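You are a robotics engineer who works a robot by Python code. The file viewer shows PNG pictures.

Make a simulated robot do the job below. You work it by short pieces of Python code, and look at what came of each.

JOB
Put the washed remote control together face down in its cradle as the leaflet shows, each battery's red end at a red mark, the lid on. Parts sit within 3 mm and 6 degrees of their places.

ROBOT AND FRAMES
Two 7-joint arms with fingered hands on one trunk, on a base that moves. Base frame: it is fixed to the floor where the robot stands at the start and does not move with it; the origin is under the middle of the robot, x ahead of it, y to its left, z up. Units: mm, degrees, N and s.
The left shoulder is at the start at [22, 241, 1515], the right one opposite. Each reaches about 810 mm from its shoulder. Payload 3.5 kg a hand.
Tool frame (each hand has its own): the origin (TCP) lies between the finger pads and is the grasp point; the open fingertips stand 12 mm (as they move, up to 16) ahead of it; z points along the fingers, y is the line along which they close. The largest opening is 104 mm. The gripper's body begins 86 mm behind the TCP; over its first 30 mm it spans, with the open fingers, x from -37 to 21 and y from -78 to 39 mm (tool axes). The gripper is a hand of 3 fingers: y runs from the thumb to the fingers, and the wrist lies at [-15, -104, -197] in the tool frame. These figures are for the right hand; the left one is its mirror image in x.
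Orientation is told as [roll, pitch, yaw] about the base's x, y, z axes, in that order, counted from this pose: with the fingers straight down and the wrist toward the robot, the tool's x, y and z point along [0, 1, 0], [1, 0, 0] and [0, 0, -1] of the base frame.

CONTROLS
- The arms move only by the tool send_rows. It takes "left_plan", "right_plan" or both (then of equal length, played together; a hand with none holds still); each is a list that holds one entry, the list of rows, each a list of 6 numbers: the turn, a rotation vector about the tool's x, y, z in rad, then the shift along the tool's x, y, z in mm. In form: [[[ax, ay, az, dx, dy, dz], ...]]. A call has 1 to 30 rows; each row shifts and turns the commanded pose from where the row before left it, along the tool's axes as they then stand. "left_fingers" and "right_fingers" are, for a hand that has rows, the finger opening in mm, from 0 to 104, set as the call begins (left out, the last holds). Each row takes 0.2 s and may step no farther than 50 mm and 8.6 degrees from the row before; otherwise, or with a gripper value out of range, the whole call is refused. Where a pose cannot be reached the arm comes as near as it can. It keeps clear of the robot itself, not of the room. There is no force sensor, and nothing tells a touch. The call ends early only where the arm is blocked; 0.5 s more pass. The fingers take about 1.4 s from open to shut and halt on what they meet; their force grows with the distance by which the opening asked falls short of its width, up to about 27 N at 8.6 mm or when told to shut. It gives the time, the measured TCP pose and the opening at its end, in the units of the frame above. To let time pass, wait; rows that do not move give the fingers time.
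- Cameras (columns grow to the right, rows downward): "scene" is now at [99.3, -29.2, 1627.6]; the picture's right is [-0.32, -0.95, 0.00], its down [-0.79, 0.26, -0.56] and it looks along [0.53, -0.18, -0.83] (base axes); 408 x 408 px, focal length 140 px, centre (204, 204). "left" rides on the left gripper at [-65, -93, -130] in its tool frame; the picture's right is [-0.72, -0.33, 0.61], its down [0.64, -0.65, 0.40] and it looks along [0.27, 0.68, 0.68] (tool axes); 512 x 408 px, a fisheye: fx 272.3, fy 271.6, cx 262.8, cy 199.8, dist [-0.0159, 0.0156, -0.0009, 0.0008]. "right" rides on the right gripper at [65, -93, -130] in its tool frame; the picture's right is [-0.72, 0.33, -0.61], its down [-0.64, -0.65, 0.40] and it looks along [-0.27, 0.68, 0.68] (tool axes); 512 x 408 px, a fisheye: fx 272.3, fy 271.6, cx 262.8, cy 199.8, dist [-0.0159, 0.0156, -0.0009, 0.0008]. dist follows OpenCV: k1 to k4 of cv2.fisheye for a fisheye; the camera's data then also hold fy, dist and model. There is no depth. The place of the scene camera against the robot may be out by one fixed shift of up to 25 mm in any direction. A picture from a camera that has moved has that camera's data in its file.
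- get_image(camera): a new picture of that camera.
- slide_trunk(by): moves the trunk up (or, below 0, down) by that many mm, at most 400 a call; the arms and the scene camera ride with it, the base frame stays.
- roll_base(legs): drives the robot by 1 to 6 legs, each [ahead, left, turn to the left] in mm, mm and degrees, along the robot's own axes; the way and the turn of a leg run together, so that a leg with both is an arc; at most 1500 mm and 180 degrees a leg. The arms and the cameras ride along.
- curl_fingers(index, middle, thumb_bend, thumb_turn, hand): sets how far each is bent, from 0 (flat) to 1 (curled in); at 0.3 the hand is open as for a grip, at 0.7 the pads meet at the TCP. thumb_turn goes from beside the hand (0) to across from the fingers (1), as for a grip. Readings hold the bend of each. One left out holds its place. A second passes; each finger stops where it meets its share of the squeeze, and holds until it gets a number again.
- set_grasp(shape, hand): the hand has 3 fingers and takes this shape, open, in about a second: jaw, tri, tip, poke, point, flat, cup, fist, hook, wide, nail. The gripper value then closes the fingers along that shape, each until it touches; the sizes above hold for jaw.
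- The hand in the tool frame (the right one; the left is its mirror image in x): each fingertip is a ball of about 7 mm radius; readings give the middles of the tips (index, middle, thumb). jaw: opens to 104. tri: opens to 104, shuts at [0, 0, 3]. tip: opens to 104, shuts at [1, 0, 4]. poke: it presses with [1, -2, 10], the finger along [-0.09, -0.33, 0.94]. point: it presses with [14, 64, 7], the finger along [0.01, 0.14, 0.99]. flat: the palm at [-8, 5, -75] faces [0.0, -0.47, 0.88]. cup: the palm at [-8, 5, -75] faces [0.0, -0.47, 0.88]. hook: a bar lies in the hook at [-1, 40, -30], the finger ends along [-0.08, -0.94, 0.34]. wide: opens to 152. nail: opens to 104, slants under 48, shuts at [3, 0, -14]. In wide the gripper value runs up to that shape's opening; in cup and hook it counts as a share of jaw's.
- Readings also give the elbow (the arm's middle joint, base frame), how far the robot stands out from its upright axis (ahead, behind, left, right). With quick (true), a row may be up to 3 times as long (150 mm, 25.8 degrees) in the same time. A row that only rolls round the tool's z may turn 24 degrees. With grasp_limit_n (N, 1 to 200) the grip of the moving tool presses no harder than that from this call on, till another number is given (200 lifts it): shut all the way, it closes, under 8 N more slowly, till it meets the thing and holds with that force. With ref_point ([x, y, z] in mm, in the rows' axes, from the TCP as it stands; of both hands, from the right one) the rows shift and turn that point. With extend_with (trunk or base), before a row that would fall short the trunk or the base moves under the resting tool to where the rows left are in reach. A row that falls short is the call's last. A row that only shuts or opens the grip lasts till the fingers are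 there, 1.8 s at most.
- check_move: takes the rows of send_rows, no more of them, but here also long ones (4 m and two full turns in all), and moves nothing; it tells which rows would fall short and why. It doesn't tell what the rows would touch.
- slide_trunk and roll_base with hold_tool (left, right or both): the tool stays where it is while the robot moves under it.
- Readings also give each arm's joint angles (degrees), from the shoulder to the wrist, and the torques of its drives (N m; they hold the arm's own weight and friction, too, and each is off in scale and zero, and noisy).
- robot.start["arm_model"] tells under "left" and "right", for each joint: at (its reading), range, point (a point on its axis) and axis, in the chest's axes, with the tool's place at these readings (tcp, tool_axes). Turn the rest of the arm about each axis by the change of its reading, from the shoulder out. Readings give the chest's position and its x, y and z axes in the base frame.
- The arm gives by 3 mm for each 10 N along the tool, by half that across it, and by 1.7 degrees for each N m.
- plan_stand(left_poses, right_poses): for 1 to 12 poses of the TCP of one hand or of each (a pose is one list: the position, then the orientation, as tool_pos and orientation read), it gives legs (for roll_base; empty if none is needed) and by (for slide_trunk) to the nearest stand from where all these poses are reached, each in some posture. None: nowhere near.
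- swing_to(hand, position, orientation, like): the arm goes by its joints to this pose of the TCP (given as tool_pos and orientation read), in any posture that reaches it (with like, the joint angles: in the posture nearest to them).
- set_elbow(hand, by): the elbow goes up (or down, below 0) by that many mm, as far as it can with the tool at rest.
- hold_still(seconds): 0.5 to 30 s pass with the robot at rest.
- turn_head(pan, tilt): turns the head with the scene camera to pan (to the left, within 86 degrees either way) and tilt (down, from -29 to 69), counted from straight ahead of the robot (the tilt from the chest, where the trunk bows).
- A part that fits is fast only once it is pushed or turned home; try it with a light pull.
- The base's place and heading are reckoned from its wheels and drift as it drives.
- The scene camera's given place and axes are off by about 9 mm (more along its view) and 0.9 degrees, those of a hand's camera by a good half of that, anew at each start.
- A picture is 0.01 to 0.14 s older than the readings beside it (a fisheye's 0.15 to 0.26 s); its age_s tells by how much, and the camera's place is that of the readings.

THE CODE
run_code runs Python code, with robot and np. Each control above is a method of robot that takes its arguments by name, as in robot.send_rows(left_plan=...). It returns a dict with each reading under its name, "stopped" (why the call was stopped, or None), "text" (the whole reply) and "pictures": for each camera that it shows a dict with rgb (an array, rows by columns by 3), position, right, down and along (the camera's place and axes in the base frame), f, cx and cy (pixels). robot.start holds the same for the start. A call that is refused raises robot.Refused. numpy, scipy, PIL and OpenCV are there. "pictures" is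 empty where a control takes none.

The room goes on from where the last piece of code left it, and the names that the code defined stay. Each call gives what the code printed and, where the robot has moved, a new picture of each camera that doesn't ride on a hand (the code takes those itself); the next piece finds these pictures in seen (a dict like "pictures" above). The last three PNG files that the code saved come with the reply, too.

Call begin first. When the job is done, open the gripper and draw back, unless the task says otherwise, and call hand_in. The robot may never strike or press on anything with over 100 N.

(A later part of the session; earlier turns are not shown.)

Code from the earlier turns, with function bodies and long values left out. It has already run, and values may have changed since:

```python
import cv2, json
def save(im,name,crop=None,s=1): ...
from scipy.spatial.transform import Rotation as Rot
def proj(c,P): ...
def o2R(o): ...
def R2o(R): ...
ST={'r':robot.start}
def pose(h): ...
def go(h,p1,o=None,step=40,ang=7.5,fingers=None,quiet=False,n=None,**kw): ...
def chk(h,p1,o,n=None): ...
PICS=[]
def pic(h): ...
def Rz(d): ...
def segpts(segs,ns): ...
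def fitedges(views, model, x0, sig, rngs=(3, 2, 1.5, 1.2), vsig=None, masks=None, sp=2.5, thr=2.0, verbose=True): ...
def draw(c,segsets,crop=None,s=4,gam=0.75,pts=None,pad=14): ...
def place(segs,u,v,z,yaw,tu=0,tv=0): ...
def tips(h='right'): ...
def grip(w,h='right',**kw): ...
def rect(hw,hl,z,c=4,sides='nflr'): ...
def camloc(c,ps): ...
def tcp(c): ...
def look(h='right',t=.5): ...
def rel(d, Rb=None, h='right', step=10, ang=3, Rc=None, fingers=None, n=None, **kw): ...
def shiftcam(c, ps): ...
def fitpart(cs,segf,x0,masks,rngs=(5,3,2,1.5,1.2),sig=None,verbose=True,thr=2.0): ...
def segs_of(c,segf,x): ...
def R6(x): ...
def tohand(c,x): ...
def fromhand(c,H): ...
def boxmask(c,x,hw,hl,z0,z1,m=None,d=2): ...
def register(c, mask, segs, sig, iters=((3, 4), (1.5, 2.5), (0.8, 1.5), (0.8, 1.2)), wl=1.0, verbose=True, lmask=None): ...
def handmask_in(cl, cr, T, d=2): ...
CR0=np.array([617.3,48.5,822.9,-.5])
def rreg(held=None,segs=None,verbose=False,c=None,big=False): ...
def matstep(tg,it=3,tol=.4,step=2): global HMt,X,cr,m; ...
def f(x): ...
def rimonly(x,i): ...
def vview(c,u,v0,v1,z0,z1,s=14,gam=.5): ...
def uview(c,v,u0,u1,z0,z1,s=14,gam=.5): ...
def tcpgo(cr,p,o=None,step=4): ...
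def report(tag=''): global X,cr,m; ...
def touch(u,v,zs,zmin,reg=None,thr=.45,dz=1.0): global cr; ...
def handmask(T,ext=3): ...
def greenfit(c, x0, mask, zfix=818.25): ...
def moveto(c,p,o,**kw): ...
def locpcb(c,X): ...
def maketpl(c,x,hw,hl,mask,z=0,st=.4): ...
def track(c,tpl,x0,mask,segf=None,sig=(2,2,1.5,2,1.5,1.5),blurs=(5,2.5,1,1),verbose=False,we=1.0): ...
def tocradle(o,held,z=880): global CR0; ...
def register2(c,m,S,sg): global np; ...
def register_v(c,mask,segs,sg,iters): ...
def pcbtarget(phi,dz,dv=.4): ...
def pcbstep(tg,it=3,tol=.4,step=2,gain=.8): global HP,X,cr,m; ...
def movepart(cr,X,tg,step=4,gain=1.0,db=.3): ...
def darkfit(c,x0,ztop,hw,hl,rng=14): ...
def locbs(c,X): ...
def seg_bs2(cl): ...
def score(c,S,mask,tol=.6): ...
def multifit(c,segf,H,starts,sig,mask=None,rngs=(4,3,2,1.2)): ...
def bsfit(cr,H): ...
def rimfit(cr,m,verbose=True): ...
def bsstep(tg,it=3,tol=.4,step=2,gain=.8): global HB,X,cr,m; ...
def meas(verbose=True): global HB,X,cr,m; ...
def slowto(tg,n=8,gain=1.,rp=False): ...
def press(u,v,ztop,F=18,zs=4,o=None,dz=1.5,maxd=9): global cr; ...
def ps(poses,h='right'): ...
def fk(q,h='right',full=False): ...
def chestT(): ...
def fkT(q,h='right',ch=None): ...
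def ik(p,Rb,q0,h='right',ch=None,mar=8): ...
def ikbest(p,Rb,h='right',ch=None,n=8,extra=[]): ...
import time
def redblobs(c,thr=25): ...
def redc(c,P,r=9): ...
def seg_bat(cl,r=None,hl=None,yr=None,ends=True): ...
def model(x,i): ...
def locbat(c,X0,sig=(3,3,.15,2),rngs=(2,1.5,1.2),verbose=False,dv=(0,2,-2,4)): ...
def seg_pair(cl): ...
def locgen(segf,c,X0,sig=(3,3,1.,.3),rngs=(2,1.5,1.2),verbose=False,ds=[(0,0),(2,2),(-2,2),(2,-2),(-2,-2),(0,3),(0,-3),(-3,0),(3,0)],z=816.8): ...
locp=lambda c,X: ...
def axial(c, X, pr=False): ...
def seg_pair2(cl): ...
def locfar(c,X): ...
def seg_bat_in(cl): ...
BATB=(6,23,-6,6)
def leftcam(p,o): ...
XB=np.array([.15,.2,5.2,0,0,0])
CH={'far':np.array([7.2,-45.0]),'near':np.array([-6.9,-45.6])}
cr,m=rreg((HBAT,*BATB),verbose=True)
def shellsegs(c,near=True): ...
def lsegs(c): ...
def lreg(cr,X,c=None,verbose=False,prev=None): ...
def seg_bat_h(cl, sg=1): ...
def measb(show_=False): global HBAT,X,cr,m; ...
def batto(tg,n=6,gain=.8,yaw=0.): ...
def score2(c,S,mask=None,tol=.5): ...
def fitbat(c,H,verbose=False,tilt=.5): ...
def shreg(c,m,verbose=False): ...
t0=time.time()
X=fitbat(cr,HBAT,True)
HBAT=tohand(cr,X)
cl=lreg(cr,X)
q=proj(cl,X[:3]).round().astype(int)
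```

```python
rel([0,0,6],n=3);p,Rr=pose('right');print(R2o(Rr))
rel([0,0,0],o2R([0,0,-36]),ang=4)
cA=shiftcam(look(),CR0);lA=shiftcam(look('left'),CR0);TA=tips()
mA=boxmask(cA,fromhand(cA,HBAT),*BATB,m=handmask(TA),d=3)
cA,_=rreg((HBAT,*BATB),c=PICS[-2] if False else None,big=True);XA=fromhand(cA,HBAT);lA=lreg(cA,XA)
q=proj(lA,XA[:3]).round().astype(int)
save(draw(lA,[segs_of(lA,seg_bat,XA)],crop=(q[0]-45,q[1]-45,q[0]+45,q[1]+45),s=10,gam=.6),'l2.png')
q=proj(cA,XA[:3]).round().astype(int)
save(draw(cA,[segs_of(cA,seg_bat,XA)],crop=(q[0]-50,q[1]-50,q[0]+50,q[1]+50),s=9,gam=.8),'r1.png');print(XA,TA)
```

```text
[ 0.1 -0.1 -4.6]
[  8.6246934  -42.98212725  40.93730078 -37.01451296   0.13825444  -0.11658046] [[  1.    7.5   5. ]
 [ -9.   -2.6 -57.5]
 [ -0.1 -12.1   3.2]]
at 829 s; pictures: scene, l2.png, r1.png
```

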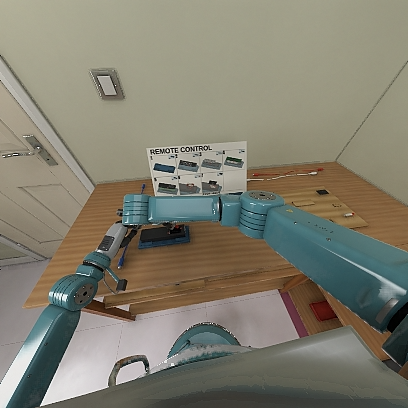

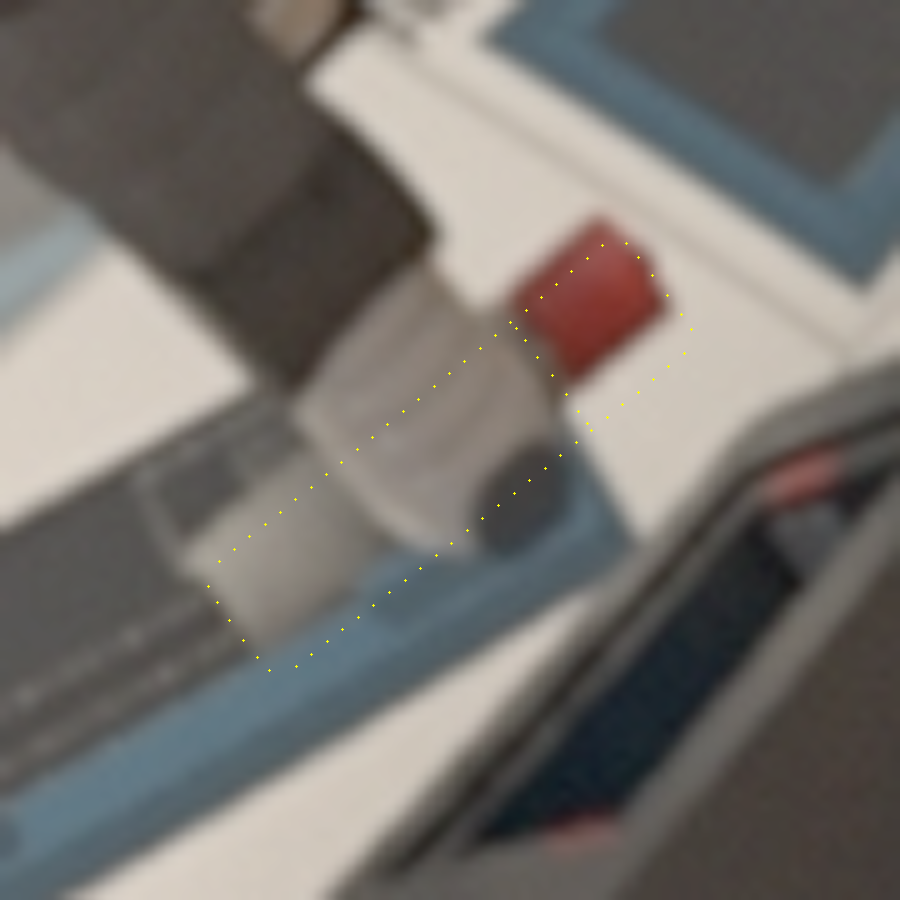

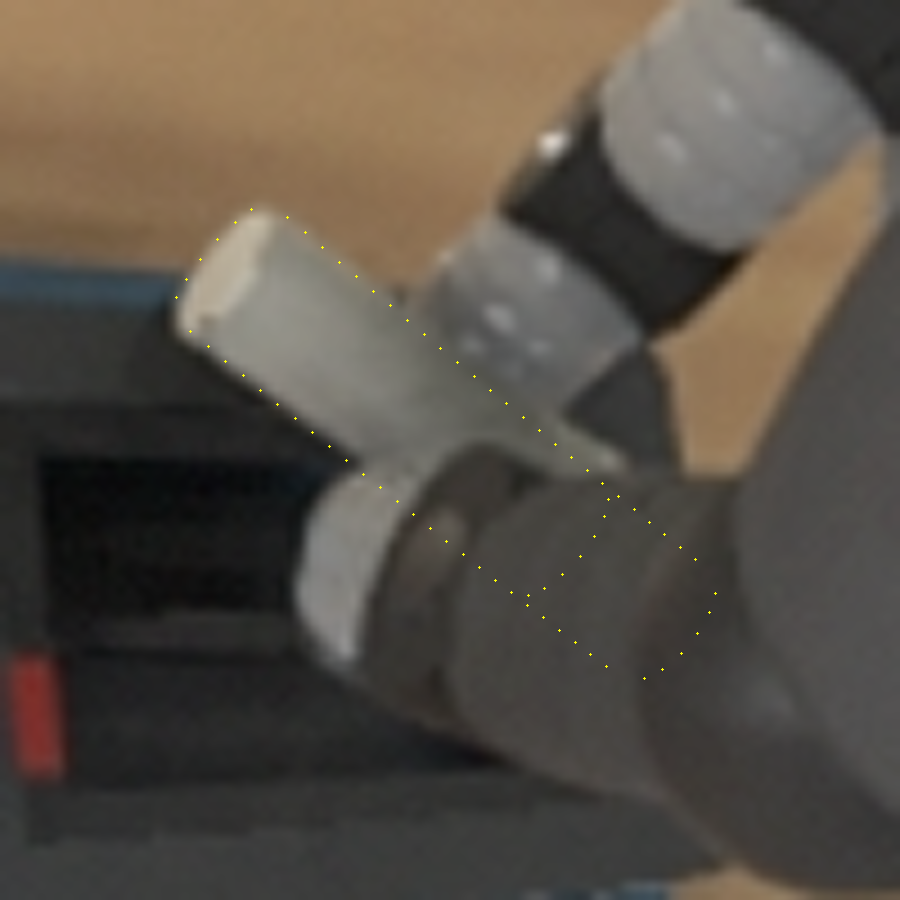

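```python
def seg_bat_l(cl):
    S=seg_bat(cl);out=[]
    for a,b in S[:2]:
        out+=[((a[0],20,a[2]),(a[0],11,a[2])),((a[0],-12,a[2]),(a[0],-20,a[2]))]
    return out+S[2:]
def seg_bat_h(cl):
    S=seg_bat(cl);out=[]
    for a,b in S[:2]:
        top=a[2]>0
        if top: out+=[((a[0],19.5,a[2]),(a[0],11,a[2])),((a[0],-3.5,a[2]),(a[0],-7.5,a[2]))]
        else: out.append(((a[0],19.5,a[2]),(a[0],9,a[2])))
    return out+S[8:13]
def jointbat(cA,lA,x0,sl=1.0,verbose=True):
    best=[]
    for dz in (0,1,2,3):
      for dyaw in (0,3):
        xs=np.r_[np.array(x0[:5])+[-.6*dz*np.cos(np.radians(x0[3])),-.6*dz*np.sin(np.radians(x0[3])),dz,dyaw,0],0,0,0]
        L0=seg_bat_h(camloc(cA,np.r_[xs[:5],0]));L1=seg_bat_l(camloc(lA,np.r_[xs[:5],0]))
        mdl=lambda x,i:place(L0,*x[:5],0) if i==0 else place(L1,*(x[:3]+x[5:8]),x[3],x[4],0)
        x,_=fitedges([cA,lA],mdl,xs,[2,2,2,5,5,sl,sl,sl],rngs=(2.5,1.5,1.2),sp=1.,verbose=False)
        best.append((score2(cA,mdl(x,0))+score2(lA,mdl(x,1)),x,mdl(x,0),mdl(x,1)))
    best.sort(key=lambda t:-t[0])
    if verbose: print([(round(b[0]),b[1].round(2).tolist()) for b in best[:4]])
    return best[0]
_,xj,S0,S1=jointbat(cA,lA,XA,sl=.5)
HJ=tohand(cA,np.r_[xj[:5],0]);print(HJ[0],(HJ[1]@[0,1,0]).round(3))
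q=proj(lA,XA[:3]).round().astype(int)
save(draw(lA,[S1],crop=(q[0]-45,q[1]-45,q[0]+45,q[1]+45),s=10,gam=.6),'l2.png')
q=proj(cA,XA[:3]).round().astype(int)
save(draw(cA,[S0],crop=(q[0]-50,q[1]-50,q[0]+50,q[1]+50),s=9,gam=.8),'r1.png')
```

```text
[(621, [8.81, -42.44, 43.53, -30.35, 2.4, -0.28, -0.44, -0.15]), (609, [8.78, -42.39, 43.61, -30.4, 2.37, -0.29, -0.46, -0.22]), (608, [8.61, -42.25, 43.97, -31.53, 0.46, -0.17, -0.64, -0.1]), (605, [8.06, -42.01, 43.2, -35.04, 1.82, -0.13, -0.76, 0.25])]
[ 0.81536628 -2.08785485  1.49768274] [ 0.996 -0.076 -0.04 ]
at 829 s; pictures: l2.png, r1.png
```

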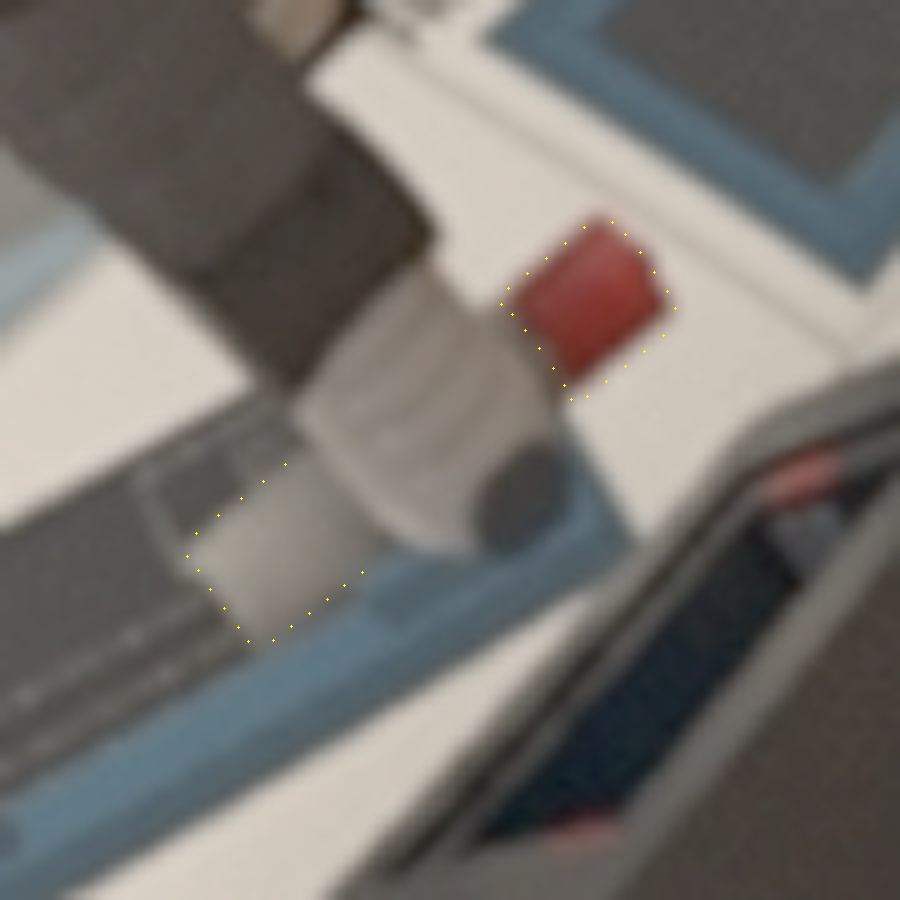

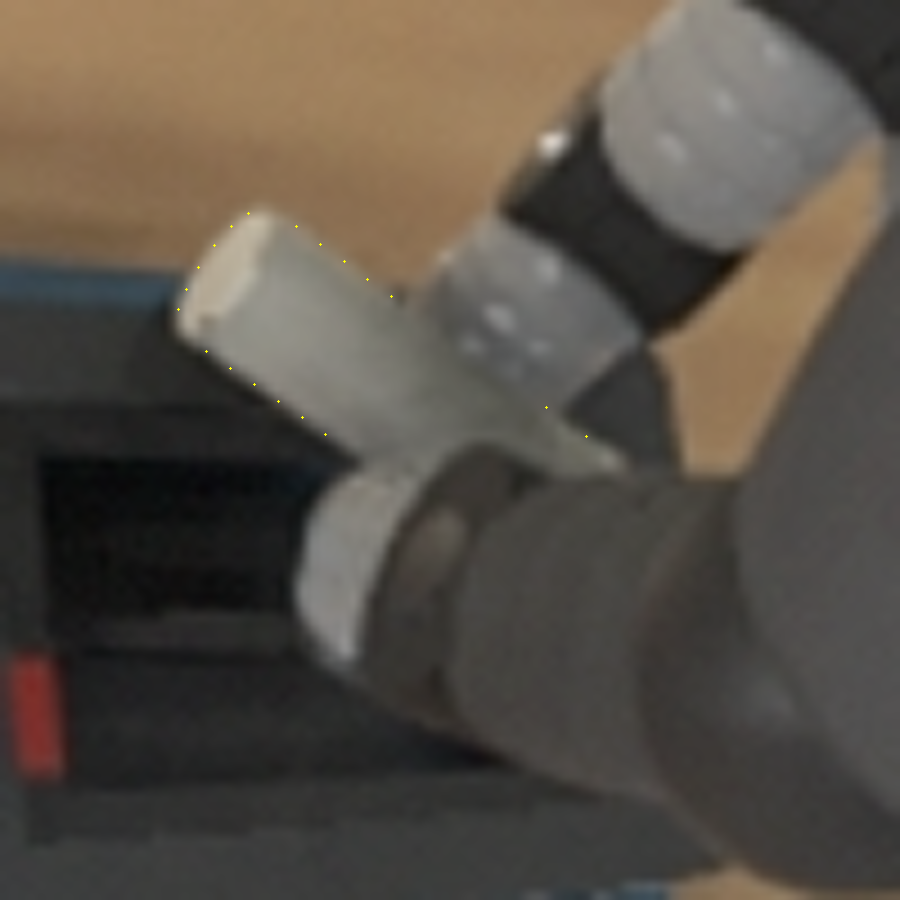

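```python
x0=np.r_[xj[:5],0];x0[4]=1.5;x0[2]-=.2
XA2=fitpart(cA,seg_bat_h,x0,None,rngs=(1.5,1.2,1.),sig=[1,1,.01,3,.01,.01]);HBAT=tohand(cA,XA2);print(HBAT[0].round(2),(HBAT[1]@[0,1,0]).round(3));HBAT0=HBAT
def fitbat(c,H):
    x0=fromhand(c,H)
    return fitpart(c,seg_bat_h,x0,None,rngs=(1.5,1.2,1.),sig=[.3,.6,.1,.7,.2,.01],verbose=False)
def measb(show_=False):
    global cr,m,X,HBAT
    cr,m=rreg((HBAT,*BATB),big=True);cr,xs=shreg(cr,m);X=fitbat(cr,HBAT0);HBAT=tohand(cr,X)
    print('shell',xs.round(2),'bat',X[:5].round(2),'inhand',HBAT[0].round(2),(HBAT[1]@[0,1,0]).round(3),'tcp',tcp(cr)[0].round(2),'tips',tips()[[0,2]].tolist(),'tq',np.round(ST['r']['right_joint torques'][:4],2))
    if show_:
        S=shellsegs(cr)+place(rect(12.6,23,0,.5),.15,-45.3,18.3,0)
        for cu,cv_ in ((7.15,-70.45),(-6.92,-20.15)): S+=place(rect(4.4,2.0,0,.6),cu,cv_,18.45,0)
        q=proj(cr,X[:3]).round().astype(int);save(draw(cr,[segs_of(cr,seg_bat,X),S],crop=(q[0]-75,q[1]-60,q[0]+55,q[1]+65),s=8,gam=.65),'r1.png')
# hand turn that makes the battery level and parallel to the channel, leaning 12 degrees
Rbat=Rz(-1.2)@Rot.from_euler('y',-12,degrees=True).as_matrix()
Rb=Rbat@HBAT[1].T;print(R2o(Rb))
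rel([0,0,0],Rb,ang=4)
measb();batto(np.r_[CH['far'],35],n=8);measb(True)
```

```text
fit [  8.84 -42.56  43.33 -30.94   1.5   -0.  ] sd [0.14 0.12 0.01 0.67 0.01 0.01] n/med [(13, 0.07)]
[ 0.73 -2.    1.7 ] [ 0.997 -0.066 -0.025]
[ -0.59309189 -12.28146624  -5.10083113]
shell [-0.72  0.54  0.72 -0.03] bat [  7.66 -43.98  43.95   0.88   0.04] inhand [ 1.04 -2.79  1.62] [ 0.996 -0.085 -0.028] tcp [  9.97 -45.17  46.12] tips [[2.3, 7.0, 4.1], [-0.2, -13.9, 2.6]] tq [11.34 -1.5   5.11  0.74]
shell [-0.85  0.23  0.87  0.  ] bat [  7.57 -45.72  35.41  -0.7    0.13] inhand [ 0.12 -2.11  1.69] [ 0.997 -0.067 -0.025] tcp [  9.27 -45.97  37.5 ] tips [[2.3, 7.0, 4.1], [1.0, -13.5, 3.1]] tq [11.6  -1.57  5.09  0.86]
at 835 s; pictures: scene, r1.png
```

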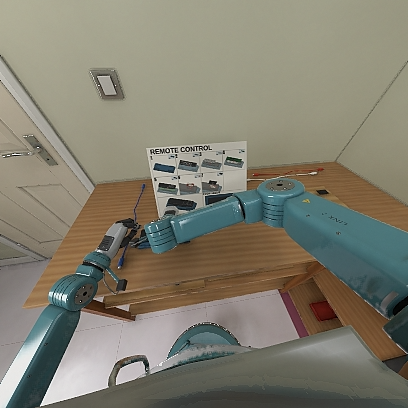

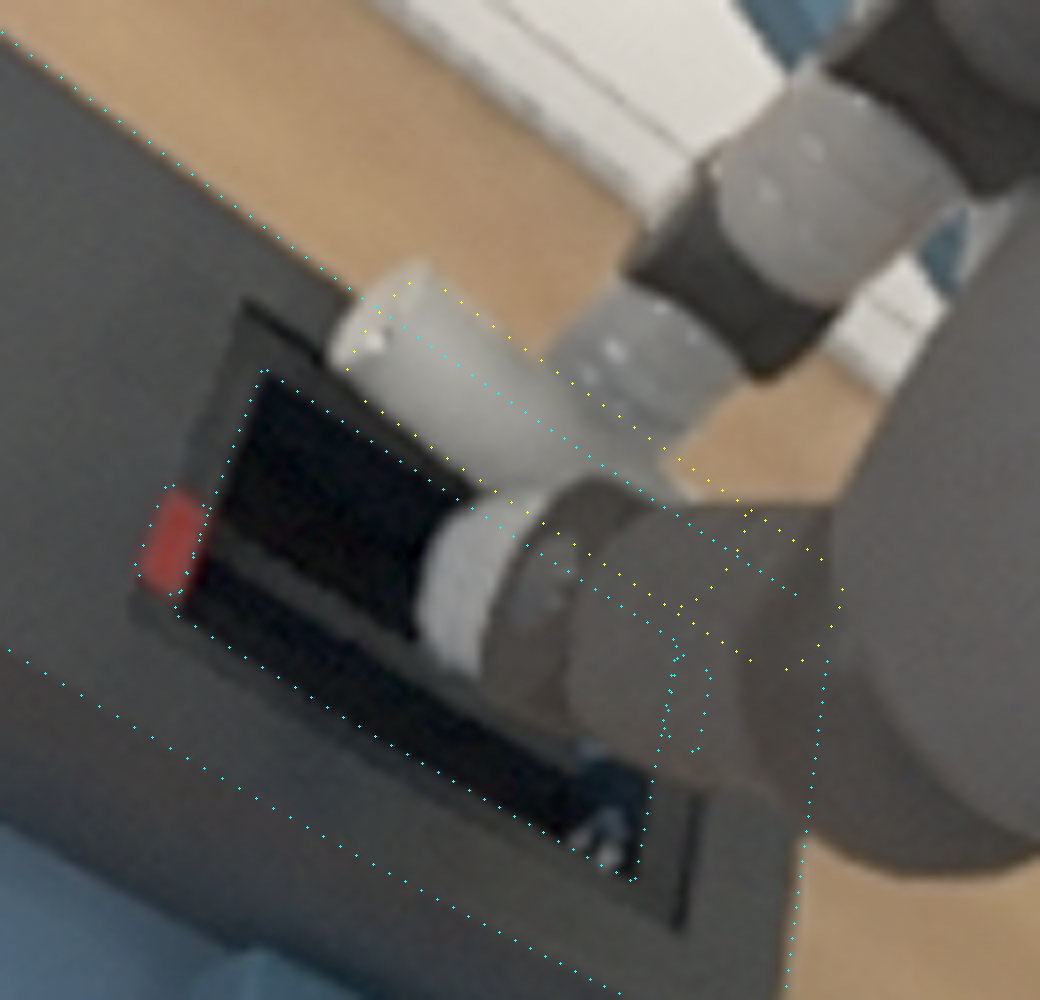

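```python
chk('left',(603,140,886),(0,-50,-7))
go('left',(603,140,886),(0,-50,-7),step=8,ang=3)
def fitbat(c,H,verbose=False):
    cand=[];x00=fromhand(c,H);L=seg_bat_h(camloc(c,x00));Rm=R6(x00)
    for dv in np.arange(-3,3.1,.5):
        for dy in np.arange(-1.5,1.6,.5):
            for yw in np.arange(-4.5,4.6,1.5):
                x0=x00.copy();x0[:3]+=Rm@[dy,dv,0];x0[3]+=yw;S=place(L,*x0)
                cand.append((score2(c,S)+outerness(c,S[-5:],x0)-.3*abs(yw),x0))
    cand.sort(key=lambda t:-t[0])
    return fitpart(c,seg_bat_h,cand[0][1],None,rngs=(1.,1.,1.),sig=[.5,.6,.1,1,.2,.01],verbose=verbose)
def outerness(c,S,x0):
    # just outside the end there must be background, not battery
    Rm=R6(x0);P=np.array([s_[0] for s_ in S]);img=np.asarray(c['rgb']).astype(np.float32)
    f=lambda q:cv2.remap(img,q[None,:,0].astype(np.float32),q[None,:,1].astype(np.float32),cv2.INTER_LINEAR)[0]
    i_,o_=f(proj(c,P-Rm@[0,.8,0])),f(proj(c,P+Rm@[0,.8,0]))
    return float(np.sqrt(np.clip(i_[:,2]-o_[:,2],0,None)).sum())*2
measb(True);cl=lreg(cr,X,verbose=True)
q=proj(cl,X[:3]).round().astype(int);print(q)
save(draw(cl,[segs_of(cl,seg_bat,X),lsegs(cl)],crop=(q[0]-55,q[1]-45,min(512,q[0]+55),q[1]+55),s=8,gam=.6),'l2.png')
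```

```text
every row is in reach
left p [604.1 141.  886.2] o [  0.2 -50.1  -7.1] w 0.0 q [-13.3, -0.6, -2.7, 127.8, 14.5, -19.6, -15.6] elb [114. 191. 888.] t 836.1 stopped None
shell [-0.82  0.27  0.81  0.01] bat [  6.22 -44.15  35.29  -4.31   0.14] inhand [ 1.61 -3.61  1.65] [ 1.    -0.005 -0.012] tcp [  9.26 -46.    37.68] tips [[2.3, 7.0, 4.1], [1.0, -13.5, 3.1]] tq [11.38 -1.43  5.08  0.85]
reg [-0.02  0.02  0.03] [ 0.09 -1.42  0.9 ] leaf 9852 0.013 edges 171 0.77
[445 144]
at 837 s; pictures: scene, r1.png, l2.png
```

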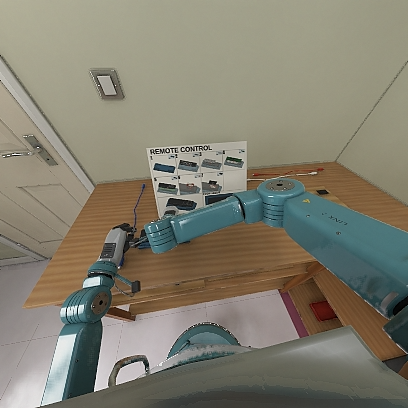

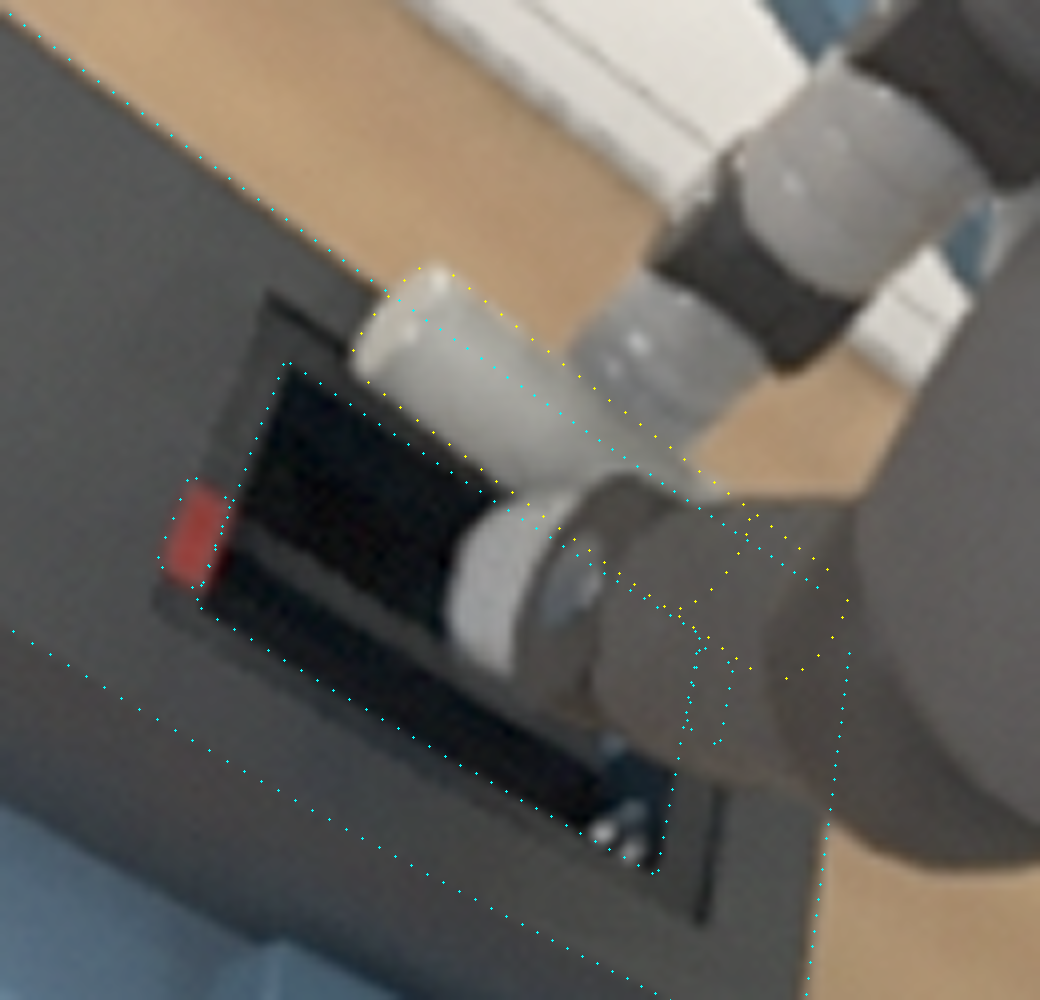

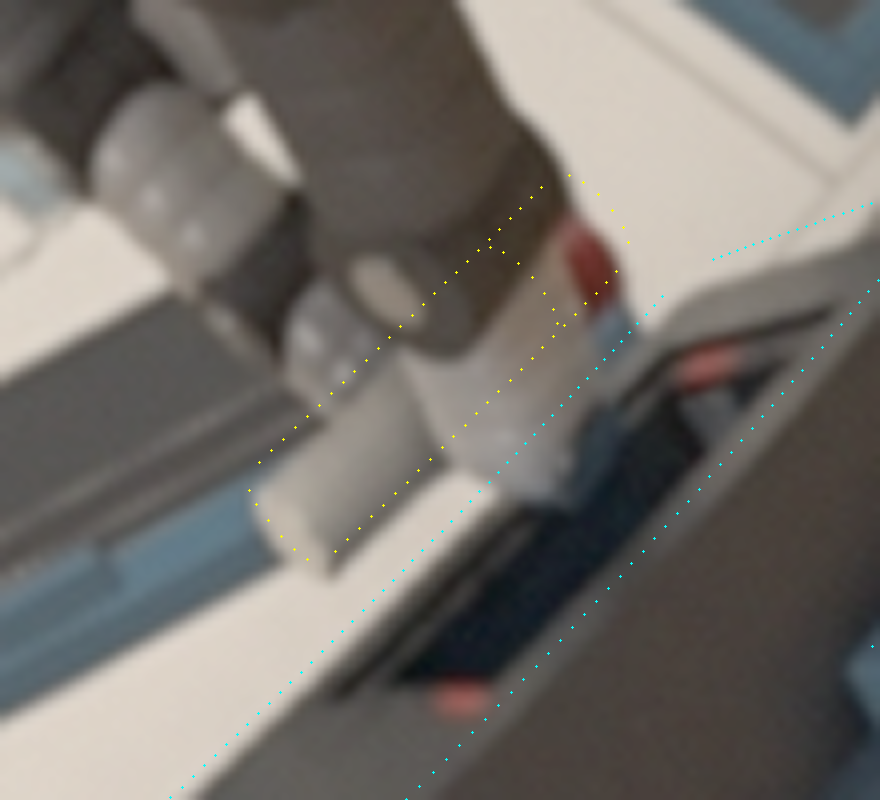

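```python
def baysegs():
    S=place(rect(12.6,23,0,1.5),.15,-45.3,18.3,0)
    for cu,cv_ in ((7.15,-70.45),(-6.92,-20.15)): S+=place(rect(4.4,2.0,0,.6),cu,cv_,18.45,0)
    return S
def shreg(c,m,verbose=False):
    S0=shellsegs(c)
    x,_=fitedges([c],lambda x,i:place(S0,x[0],x[1],.2,x[2]),[0,0,0],[1.5,1.5,.4],rngs=(2.5,1.5,1.2),masks=[m],thr=1.5,sp=1.5,verbose=verbose)
    S=baysegs()
    y,_=fitedges([c],lambda y,i:place(S,y[0],y[1],0,x[2]),x[:2],[.5,.5],rngs=(1.5,1.2,1.2),masks=[m],thr=1.5,sp=1.,verbose=verbose)
    return shiftcam(c,[y[0],y[1],0,x[2]]),np.r_[x,y]
def lreg(cr,X,c=None,verbose=False):
    cl=shiftcam(look('left') if c is None else c,CR0);m=boxmask(cl,X,*BATB,m=handmask_in(cl,cr,tips(),d=5),d=7)
    cl=register(cl,m,lsegs(cl),(.004,3),iters=((6,8),(4,6),(3,4),(2,3),(1.2,2),(1,1.5)),verbose=verbose)[0]
    # local trim on the shell's top edges near the bay
    S=place([((24,-78,14.8),(24,10,14.8)),((-23.9,-78,14.7),(-23.9,10,14.7)),((-19,-84.9,14.8),(19,-84.9,14.8))],*XB)
    y,_=fitedges([cl],lambda y,i:place(S,y[0],y[1],y[2],0),[0,0,0],[.7,.7,1],rngs=(2,1.5,1.2),masks=[m],thr=1.5,sp=1.5,verbose=verbose)
    return shiftcam(cl,[*y,0])
measb(True);cl=lreg(cr,X,verbose=True)
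def seg_bat_l(cl):
    S=seg_bat(cl);out=[]
    for a,b in S[:2]: out+=[((a[0],20,a[2]),(a[0],8,a[2]))]
    return out+S[8:]
L0=seg_bat_h(camloc(cr,X));L1=seg_bat_l(camloc(cl,X))
mdl=lambda x,i:place(L0,*x[:5],0) if i==0 else place(L1,*(x[:3]+x[5:8]),x[3],x[4],0)
for t_ in (0,3):
    xj,_=fitedges([cr,cl],mdl,np.r_[X[:4],t_,0,0,0],[2,2,2,5,4,.5,.5,.5],rngs=(2.5,1.5,1.2),sp=1.)
q=proj(cl,X[:3]).round().astype(int)
save(draw(cl,[mdl(xj,1),lsegs(cl),baysegs()[4:]],crop=(q[0]-55,q[1]-45,min(512,q[0]+55),q[1]+55),s=8,gam=.6),'l2.png')
```

```text
shell [-0.39  0.68  0.01 -0.39 -0.43] bat [  6.25 -43.51  36.21  -2.45   0.13] inhand [ 1.6  -3.15  1.65] [ 0.999 -0.037 -0.019] tcp [  8.84 -45.3   38.5 ] tips [[2.3, 7.0, 4.1], [1.0, -13.5, 3.1]] tq [11.4  -1.44  5.13  0.82]
reg [-0.23  0.84  0.08] [-2.6  -1.26  5.77] leaf 9545 0.012 edges 236 0.1
fit [ 1.49 -0.97 -0.58] sd [0.44 0.37 0.16] n/med [(109, 0.11)]
fit [  5.95 -43.39  35.85  -1.64   2.94  -0.22  -0.04  -0.61] sd [0.45 0.23 0.47 0.77 0.71 0.43 0.22 0.41] n/med [(26, 0.13), (32, 0.2)]
fit [  5.92 -43.39  35.88  -1.71   2.87  -0.22  -0.04  -0.61] sd [0.45 0.23 0.46 0.72 0.67 0.43 0.22 0.41] n/med [(27, 0.14), (33, 0.2)]
at 838 s; pictures: scene, r1.png, l2.png
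```

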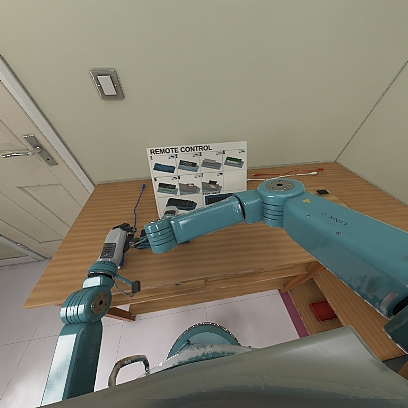

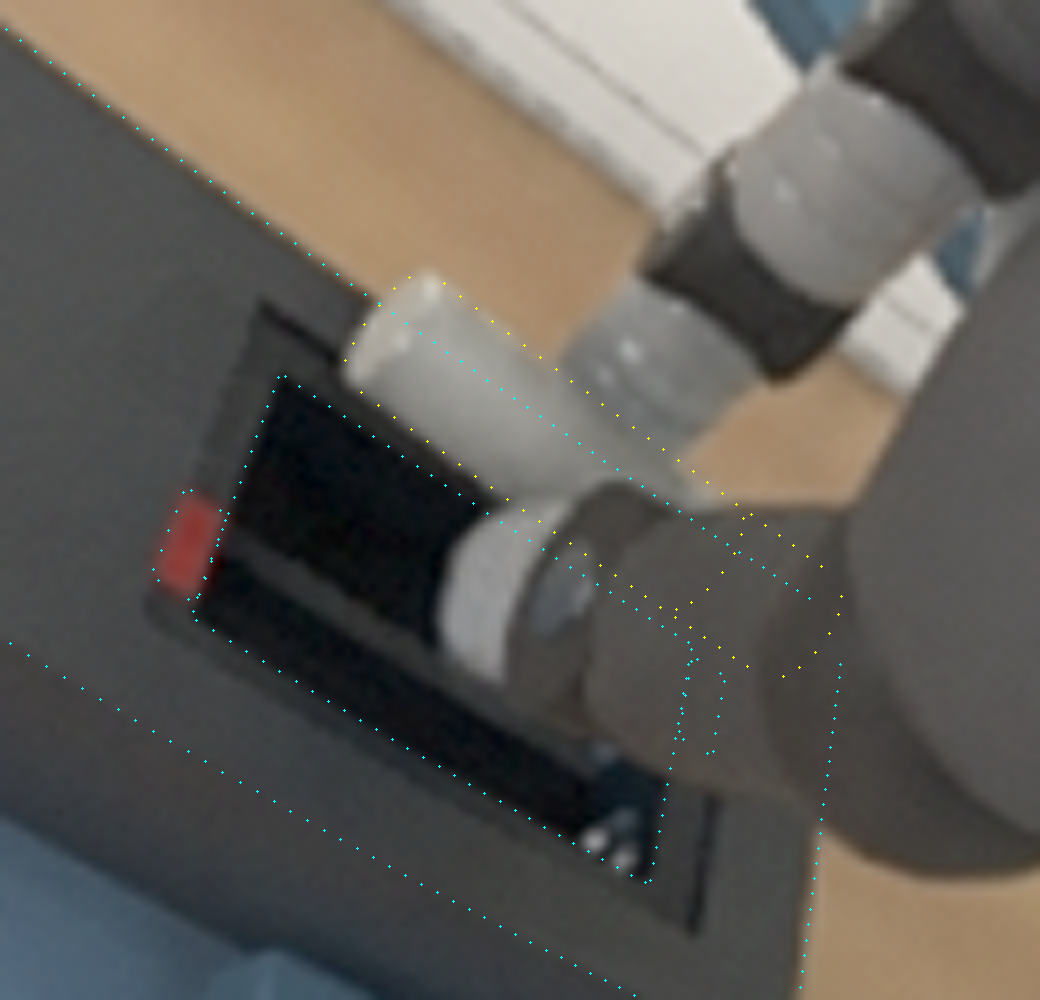

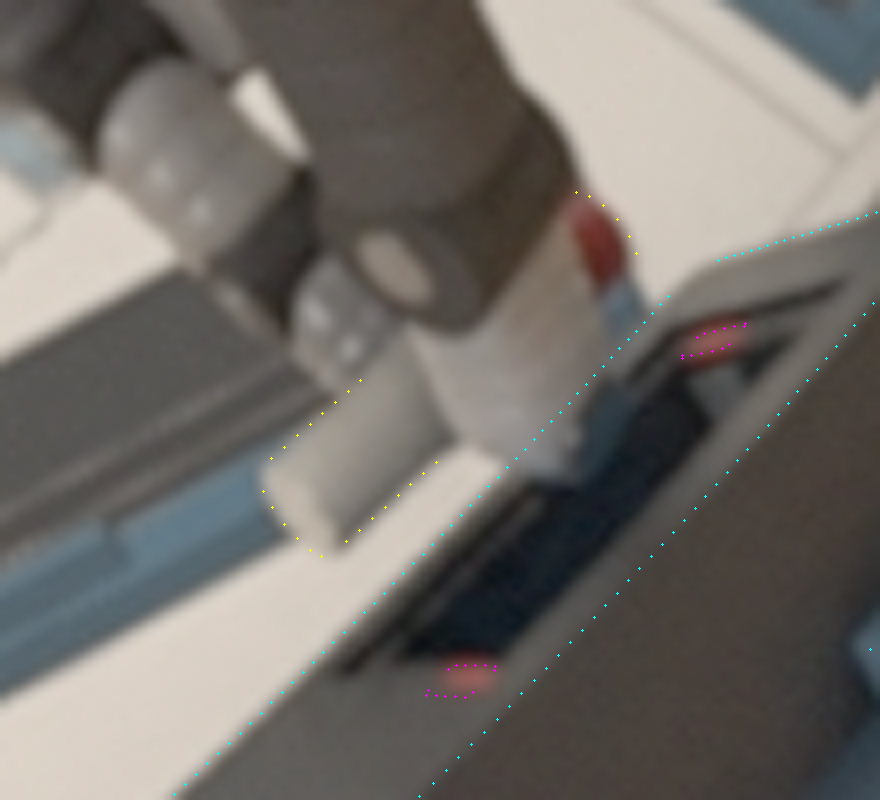

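```python
def jfit(show_=False):
    global X,HBAT,HBAT0,cl
    cl=lreg(cr,X);L0=seg_bat_h(camloc(cr,X));L1=seg_bat_l(camloc(cl,X))
    mdl=lambda x,i:place(L0,*x[:5],X[5]) if i==0 else place(L1,*(x[:3]+x[5:8]),x[3],x[4],X[5])
    xj,_=fitedges([cr,cl],mdl,np.r_[X[:5],0,0,0],[1,1,1,3,2,.5,.5,.5],rngs=(2.5,1.5,1.2),sp=1.,verbose=False);print('  joint',xj.round(2))
    X=np.r_[xj[:5],X[5]];HBAT=HBAT0=tohand(cr,X)
    if show_:
        q=proj(cl,X[:3]).round().astype(int);save(draw(cl,[mdl(xj,1),lsegs(cl),baysegs()[4:]],crop=(q[0]-55,q[1]-45,min(512,q[0]+55),q[1]+55),s=8,gam=.6),'l2.png')
def batto(tg,n=6,gain=.8,yaw=0.,tilt=True):
    p,Rr=tcp(cr);ey=(X[3]-yaw+180)%360-180;ey=ey*gain if abs(ey)>.8 else 0
    ax=R6(X)@[0,1,0];et=np.degrees(np.arcsin(ax[2]))*np.sign(ax[1]);et=et*gain if tilt and abs(et)>1.2 else 0
    Rb=Rot.from_euler('xz',[-et,-ey],degrees=True).as_matrix()@Rr;d=np.array(tg[:3])-Rb@HBAT[0]-p
    d=np.where(np.abs(d)>2,d-np.sign(d)*.5,d*gain)
    rel(d,Rb,Rc=Rr,n=n)
X=np.r_[xj[:5],X[5]];HBAT=HBAT0=tohand(cr,X)
batto(np.r_[CH['far'],31.5],n=8);measb();jfit()
batto(np.r_[CH['far'],28.8],n=6);measb(True);jfit(True)
```

```text
shell [-0.4   0.59 -0.   -0.39 -0.45] bat [  7.84 -45.39  31.09   1.22   0.76] inhand [ 1.11 -1.79  1.99] [ 0.994 -0.075 -0.075] tcp [  9.09 -46.47  33.46] tips [[1.5, 8.0, 4.6], [-0.1, -11.9, 2.8]] tq [11.41 -1.64  5.1   0.83]
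  joint [  8.2  -45.67  30.66   0.28  -0.39  -0.04  -0.37  -0.34]
shell [-0.54  0.41  0.05 -0.6  -0.38] bat [  7.22 -44.53  29.31   2.66  -0.41] inhand [ 0.74 -1.73  2.47] [ 0.993 -0.1   -0.061] tcp [  8.33 -45.22  32.13] tips [[1.5, 8.0, 4.6], [-1.1, -13.1, 2.5]] tq [11.41 -1.31  5.07  0.83]
  joint [  7.32 -44.68  29.04   1.78  -0.55  -0.31  -0.43   0.04]
at 843 s; pictures: scene, r1.png, l2.png
```

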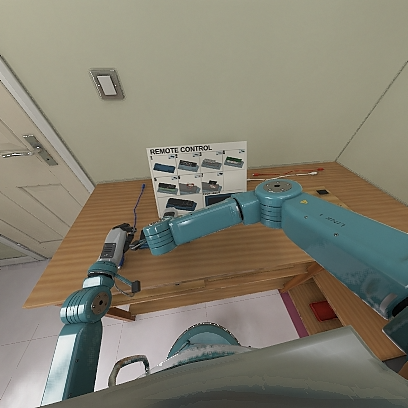

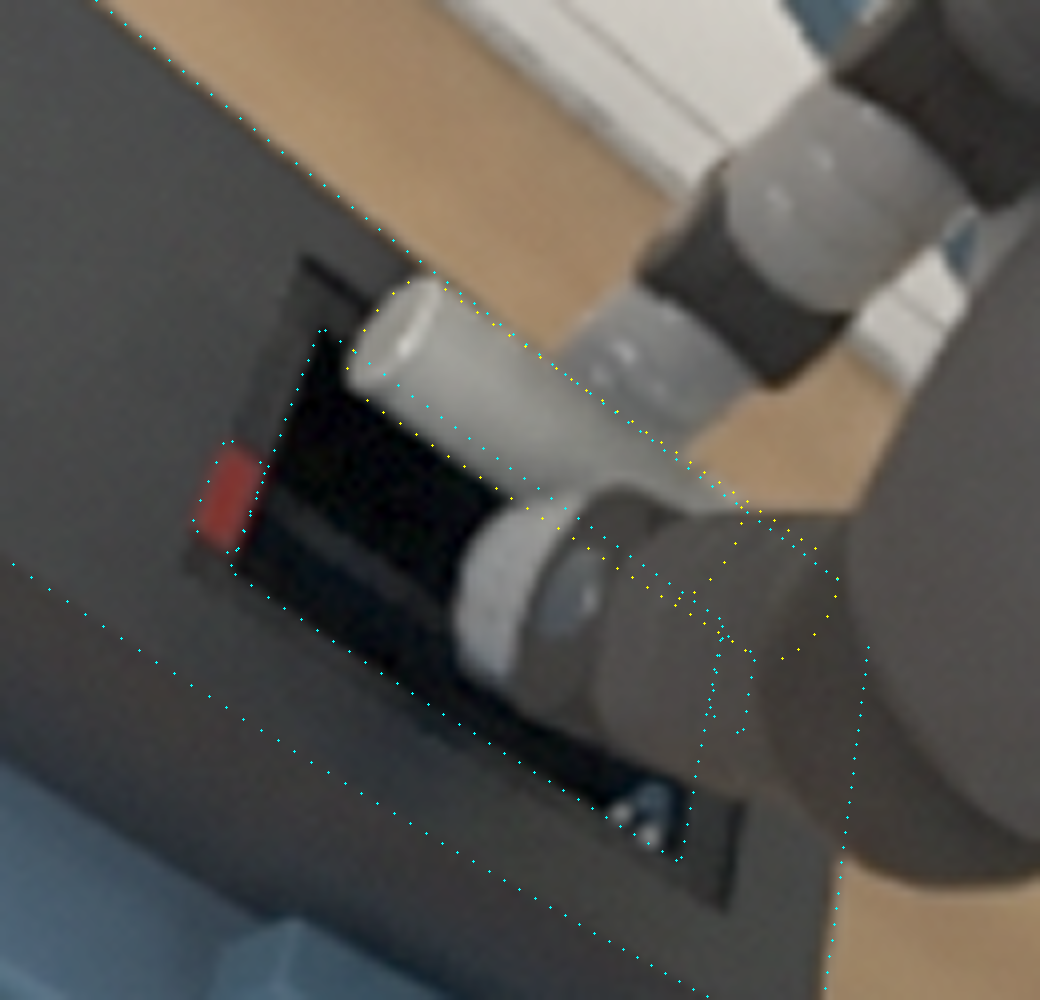

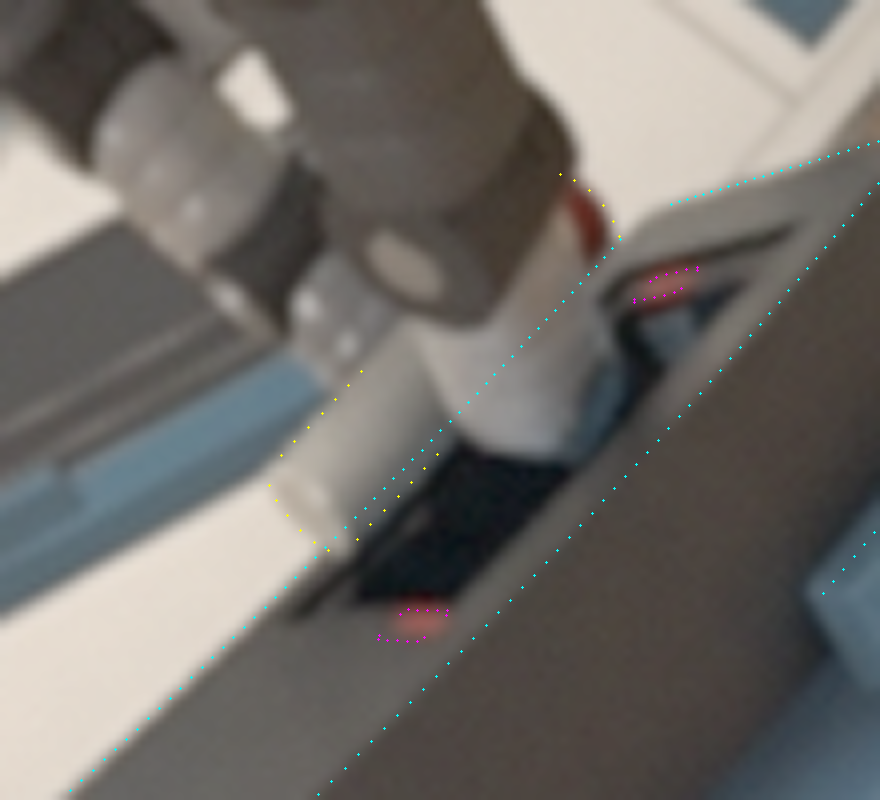

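```python
TGB=np.array([7.2,-44.8,28.7])
ok=False
for k in range(6):
    batto(TGB,n=4,gain=.7);measb();jfit()
    e=X[:3]-TGB
    if abs(e[0])<.6 and abs(e[1])<.33 and e[2]<.9 and abs(X[3])<1.5 and abs(X[4])<2: ok=True;break
measb(True);jfit(True);print(ok)
```

```text
shell [-0.47  0.6   0.01 -0.45 -0.34] bat [  7.1  -44.81  28.09   0.5   -0.54] inhand [ 0.6  -1.78  2.75] [ 0.996 -0.077 -0.053] tcp [  8.2  -45.35  31.18] tips [[1.5, 8.0, 4.6], [-1.1, -13.1, 2.5]] tq [11.49 -1.27  5.02  0.85]
  joint [  7.04 -44.73  28.1    1.06   0.46  -0.29  -0.41  -0.15]
shell [-0.48  0.64 -0.   -0.51 -0.31] bat [  7.09 -44.75  28.16   0.8    0.46] inhand [ 0.7  -1.91  2.71] [ 0.994 -0.082 -0.072] tcp [  8.32 -45.42  31.25] tips [[1.5, 8.0, 4.6], [-1.1, -13.1, 2.5]] tq [11.32 -1.53  5.05  0.88]
  joint [  7.18 -44.88  28.06   0.13  -0.44  -0.35  -0.19  -0.42]
True
at 847 s; pictures: scene, r1.png, l2.png
```

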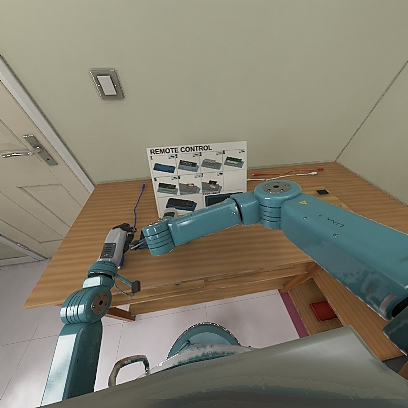

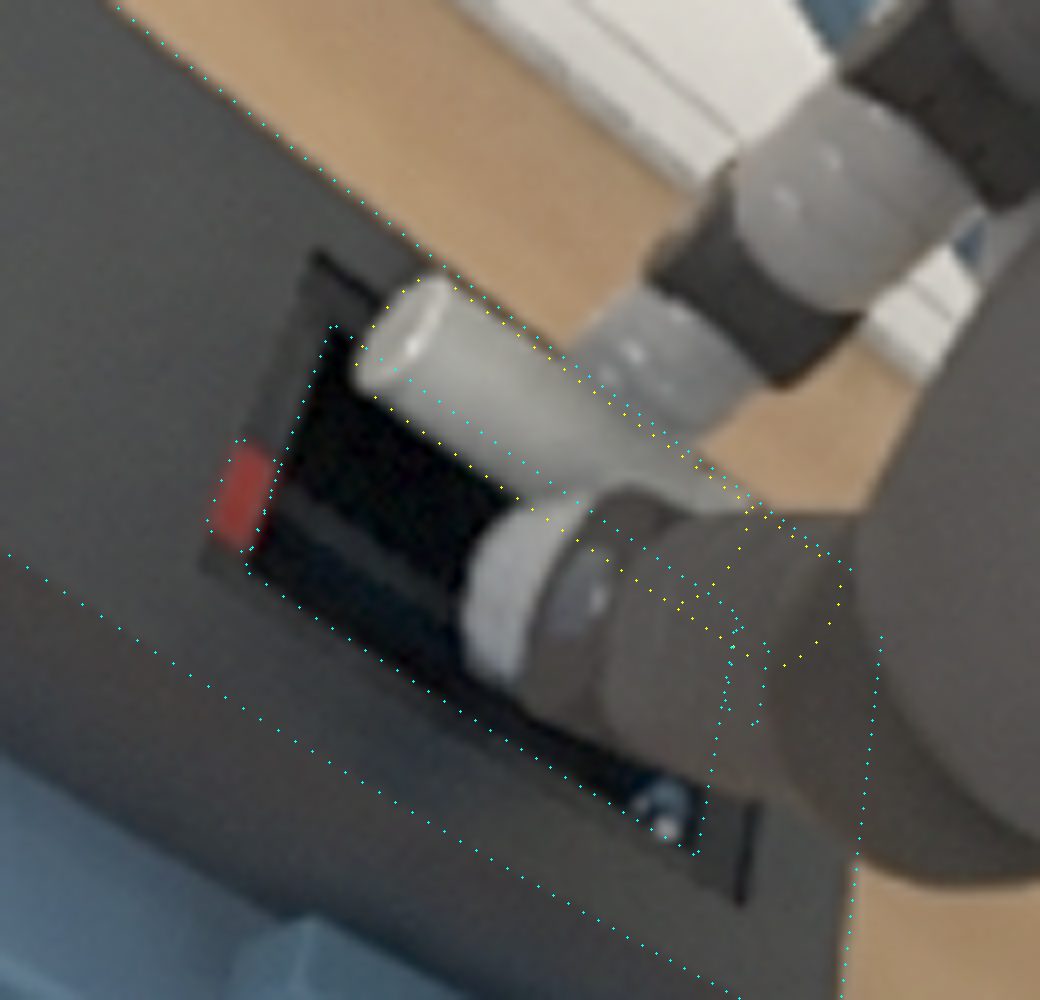

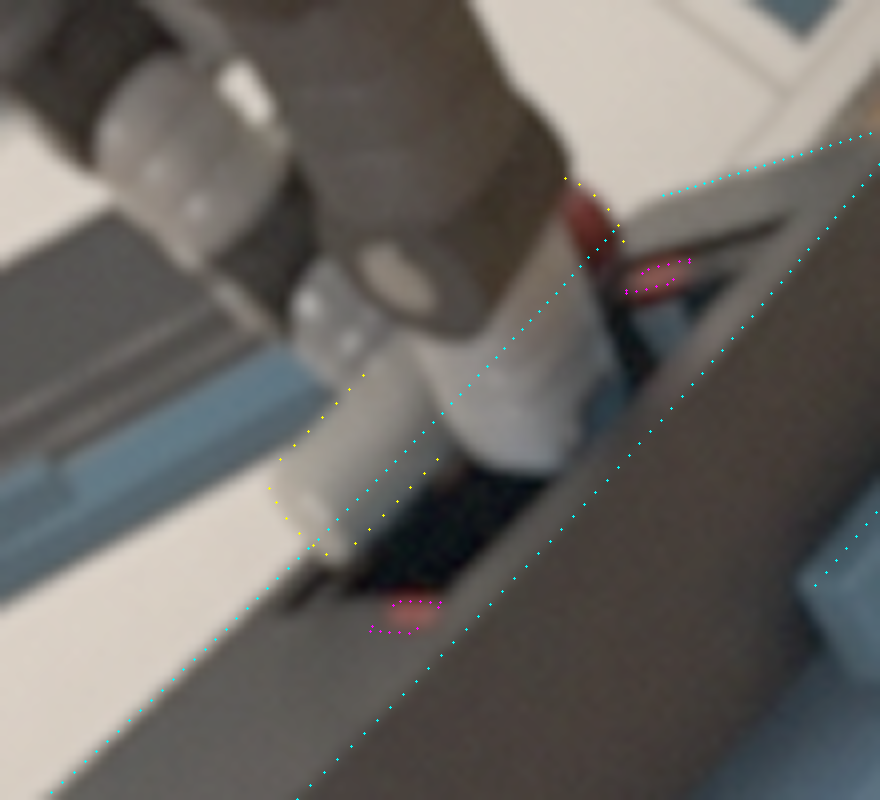

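```python
grip(16)
c1=look();l1=pic('left')
rel([0,0,25],step=5)
cr,m=rreg(big=True);cr,xs=shreg(cr,m)
XE=np.array([7.2,-44.95,12.4,0,0,0])
q=proj(cr,XE[:3]).round().astype(int)
save(np.hstack([draw(c1,[],crop=(170,200,300,330),s=5,gam=.65),draw(cr,[segs_of(cr,seg_bat,XE)],crop=(q[0]-65,q[1]-65,q[0]+65,q[1]+65),s=5,gam=.65)]),'r1.png')
save(draw(l1,[],crop=(390,90,512,220),s=6,gam=.6),'l2.png')
```

```text
grip 16 -> 16.3 [[-0.2, 14.6, 4.0], [-8.1, -4.1, -46.7], [0.3, -15.2, 3.4]] [0.62, 0.93, 0.63, 1.0]
at 852 s; pictures: scene, r1.png, l2.png
```

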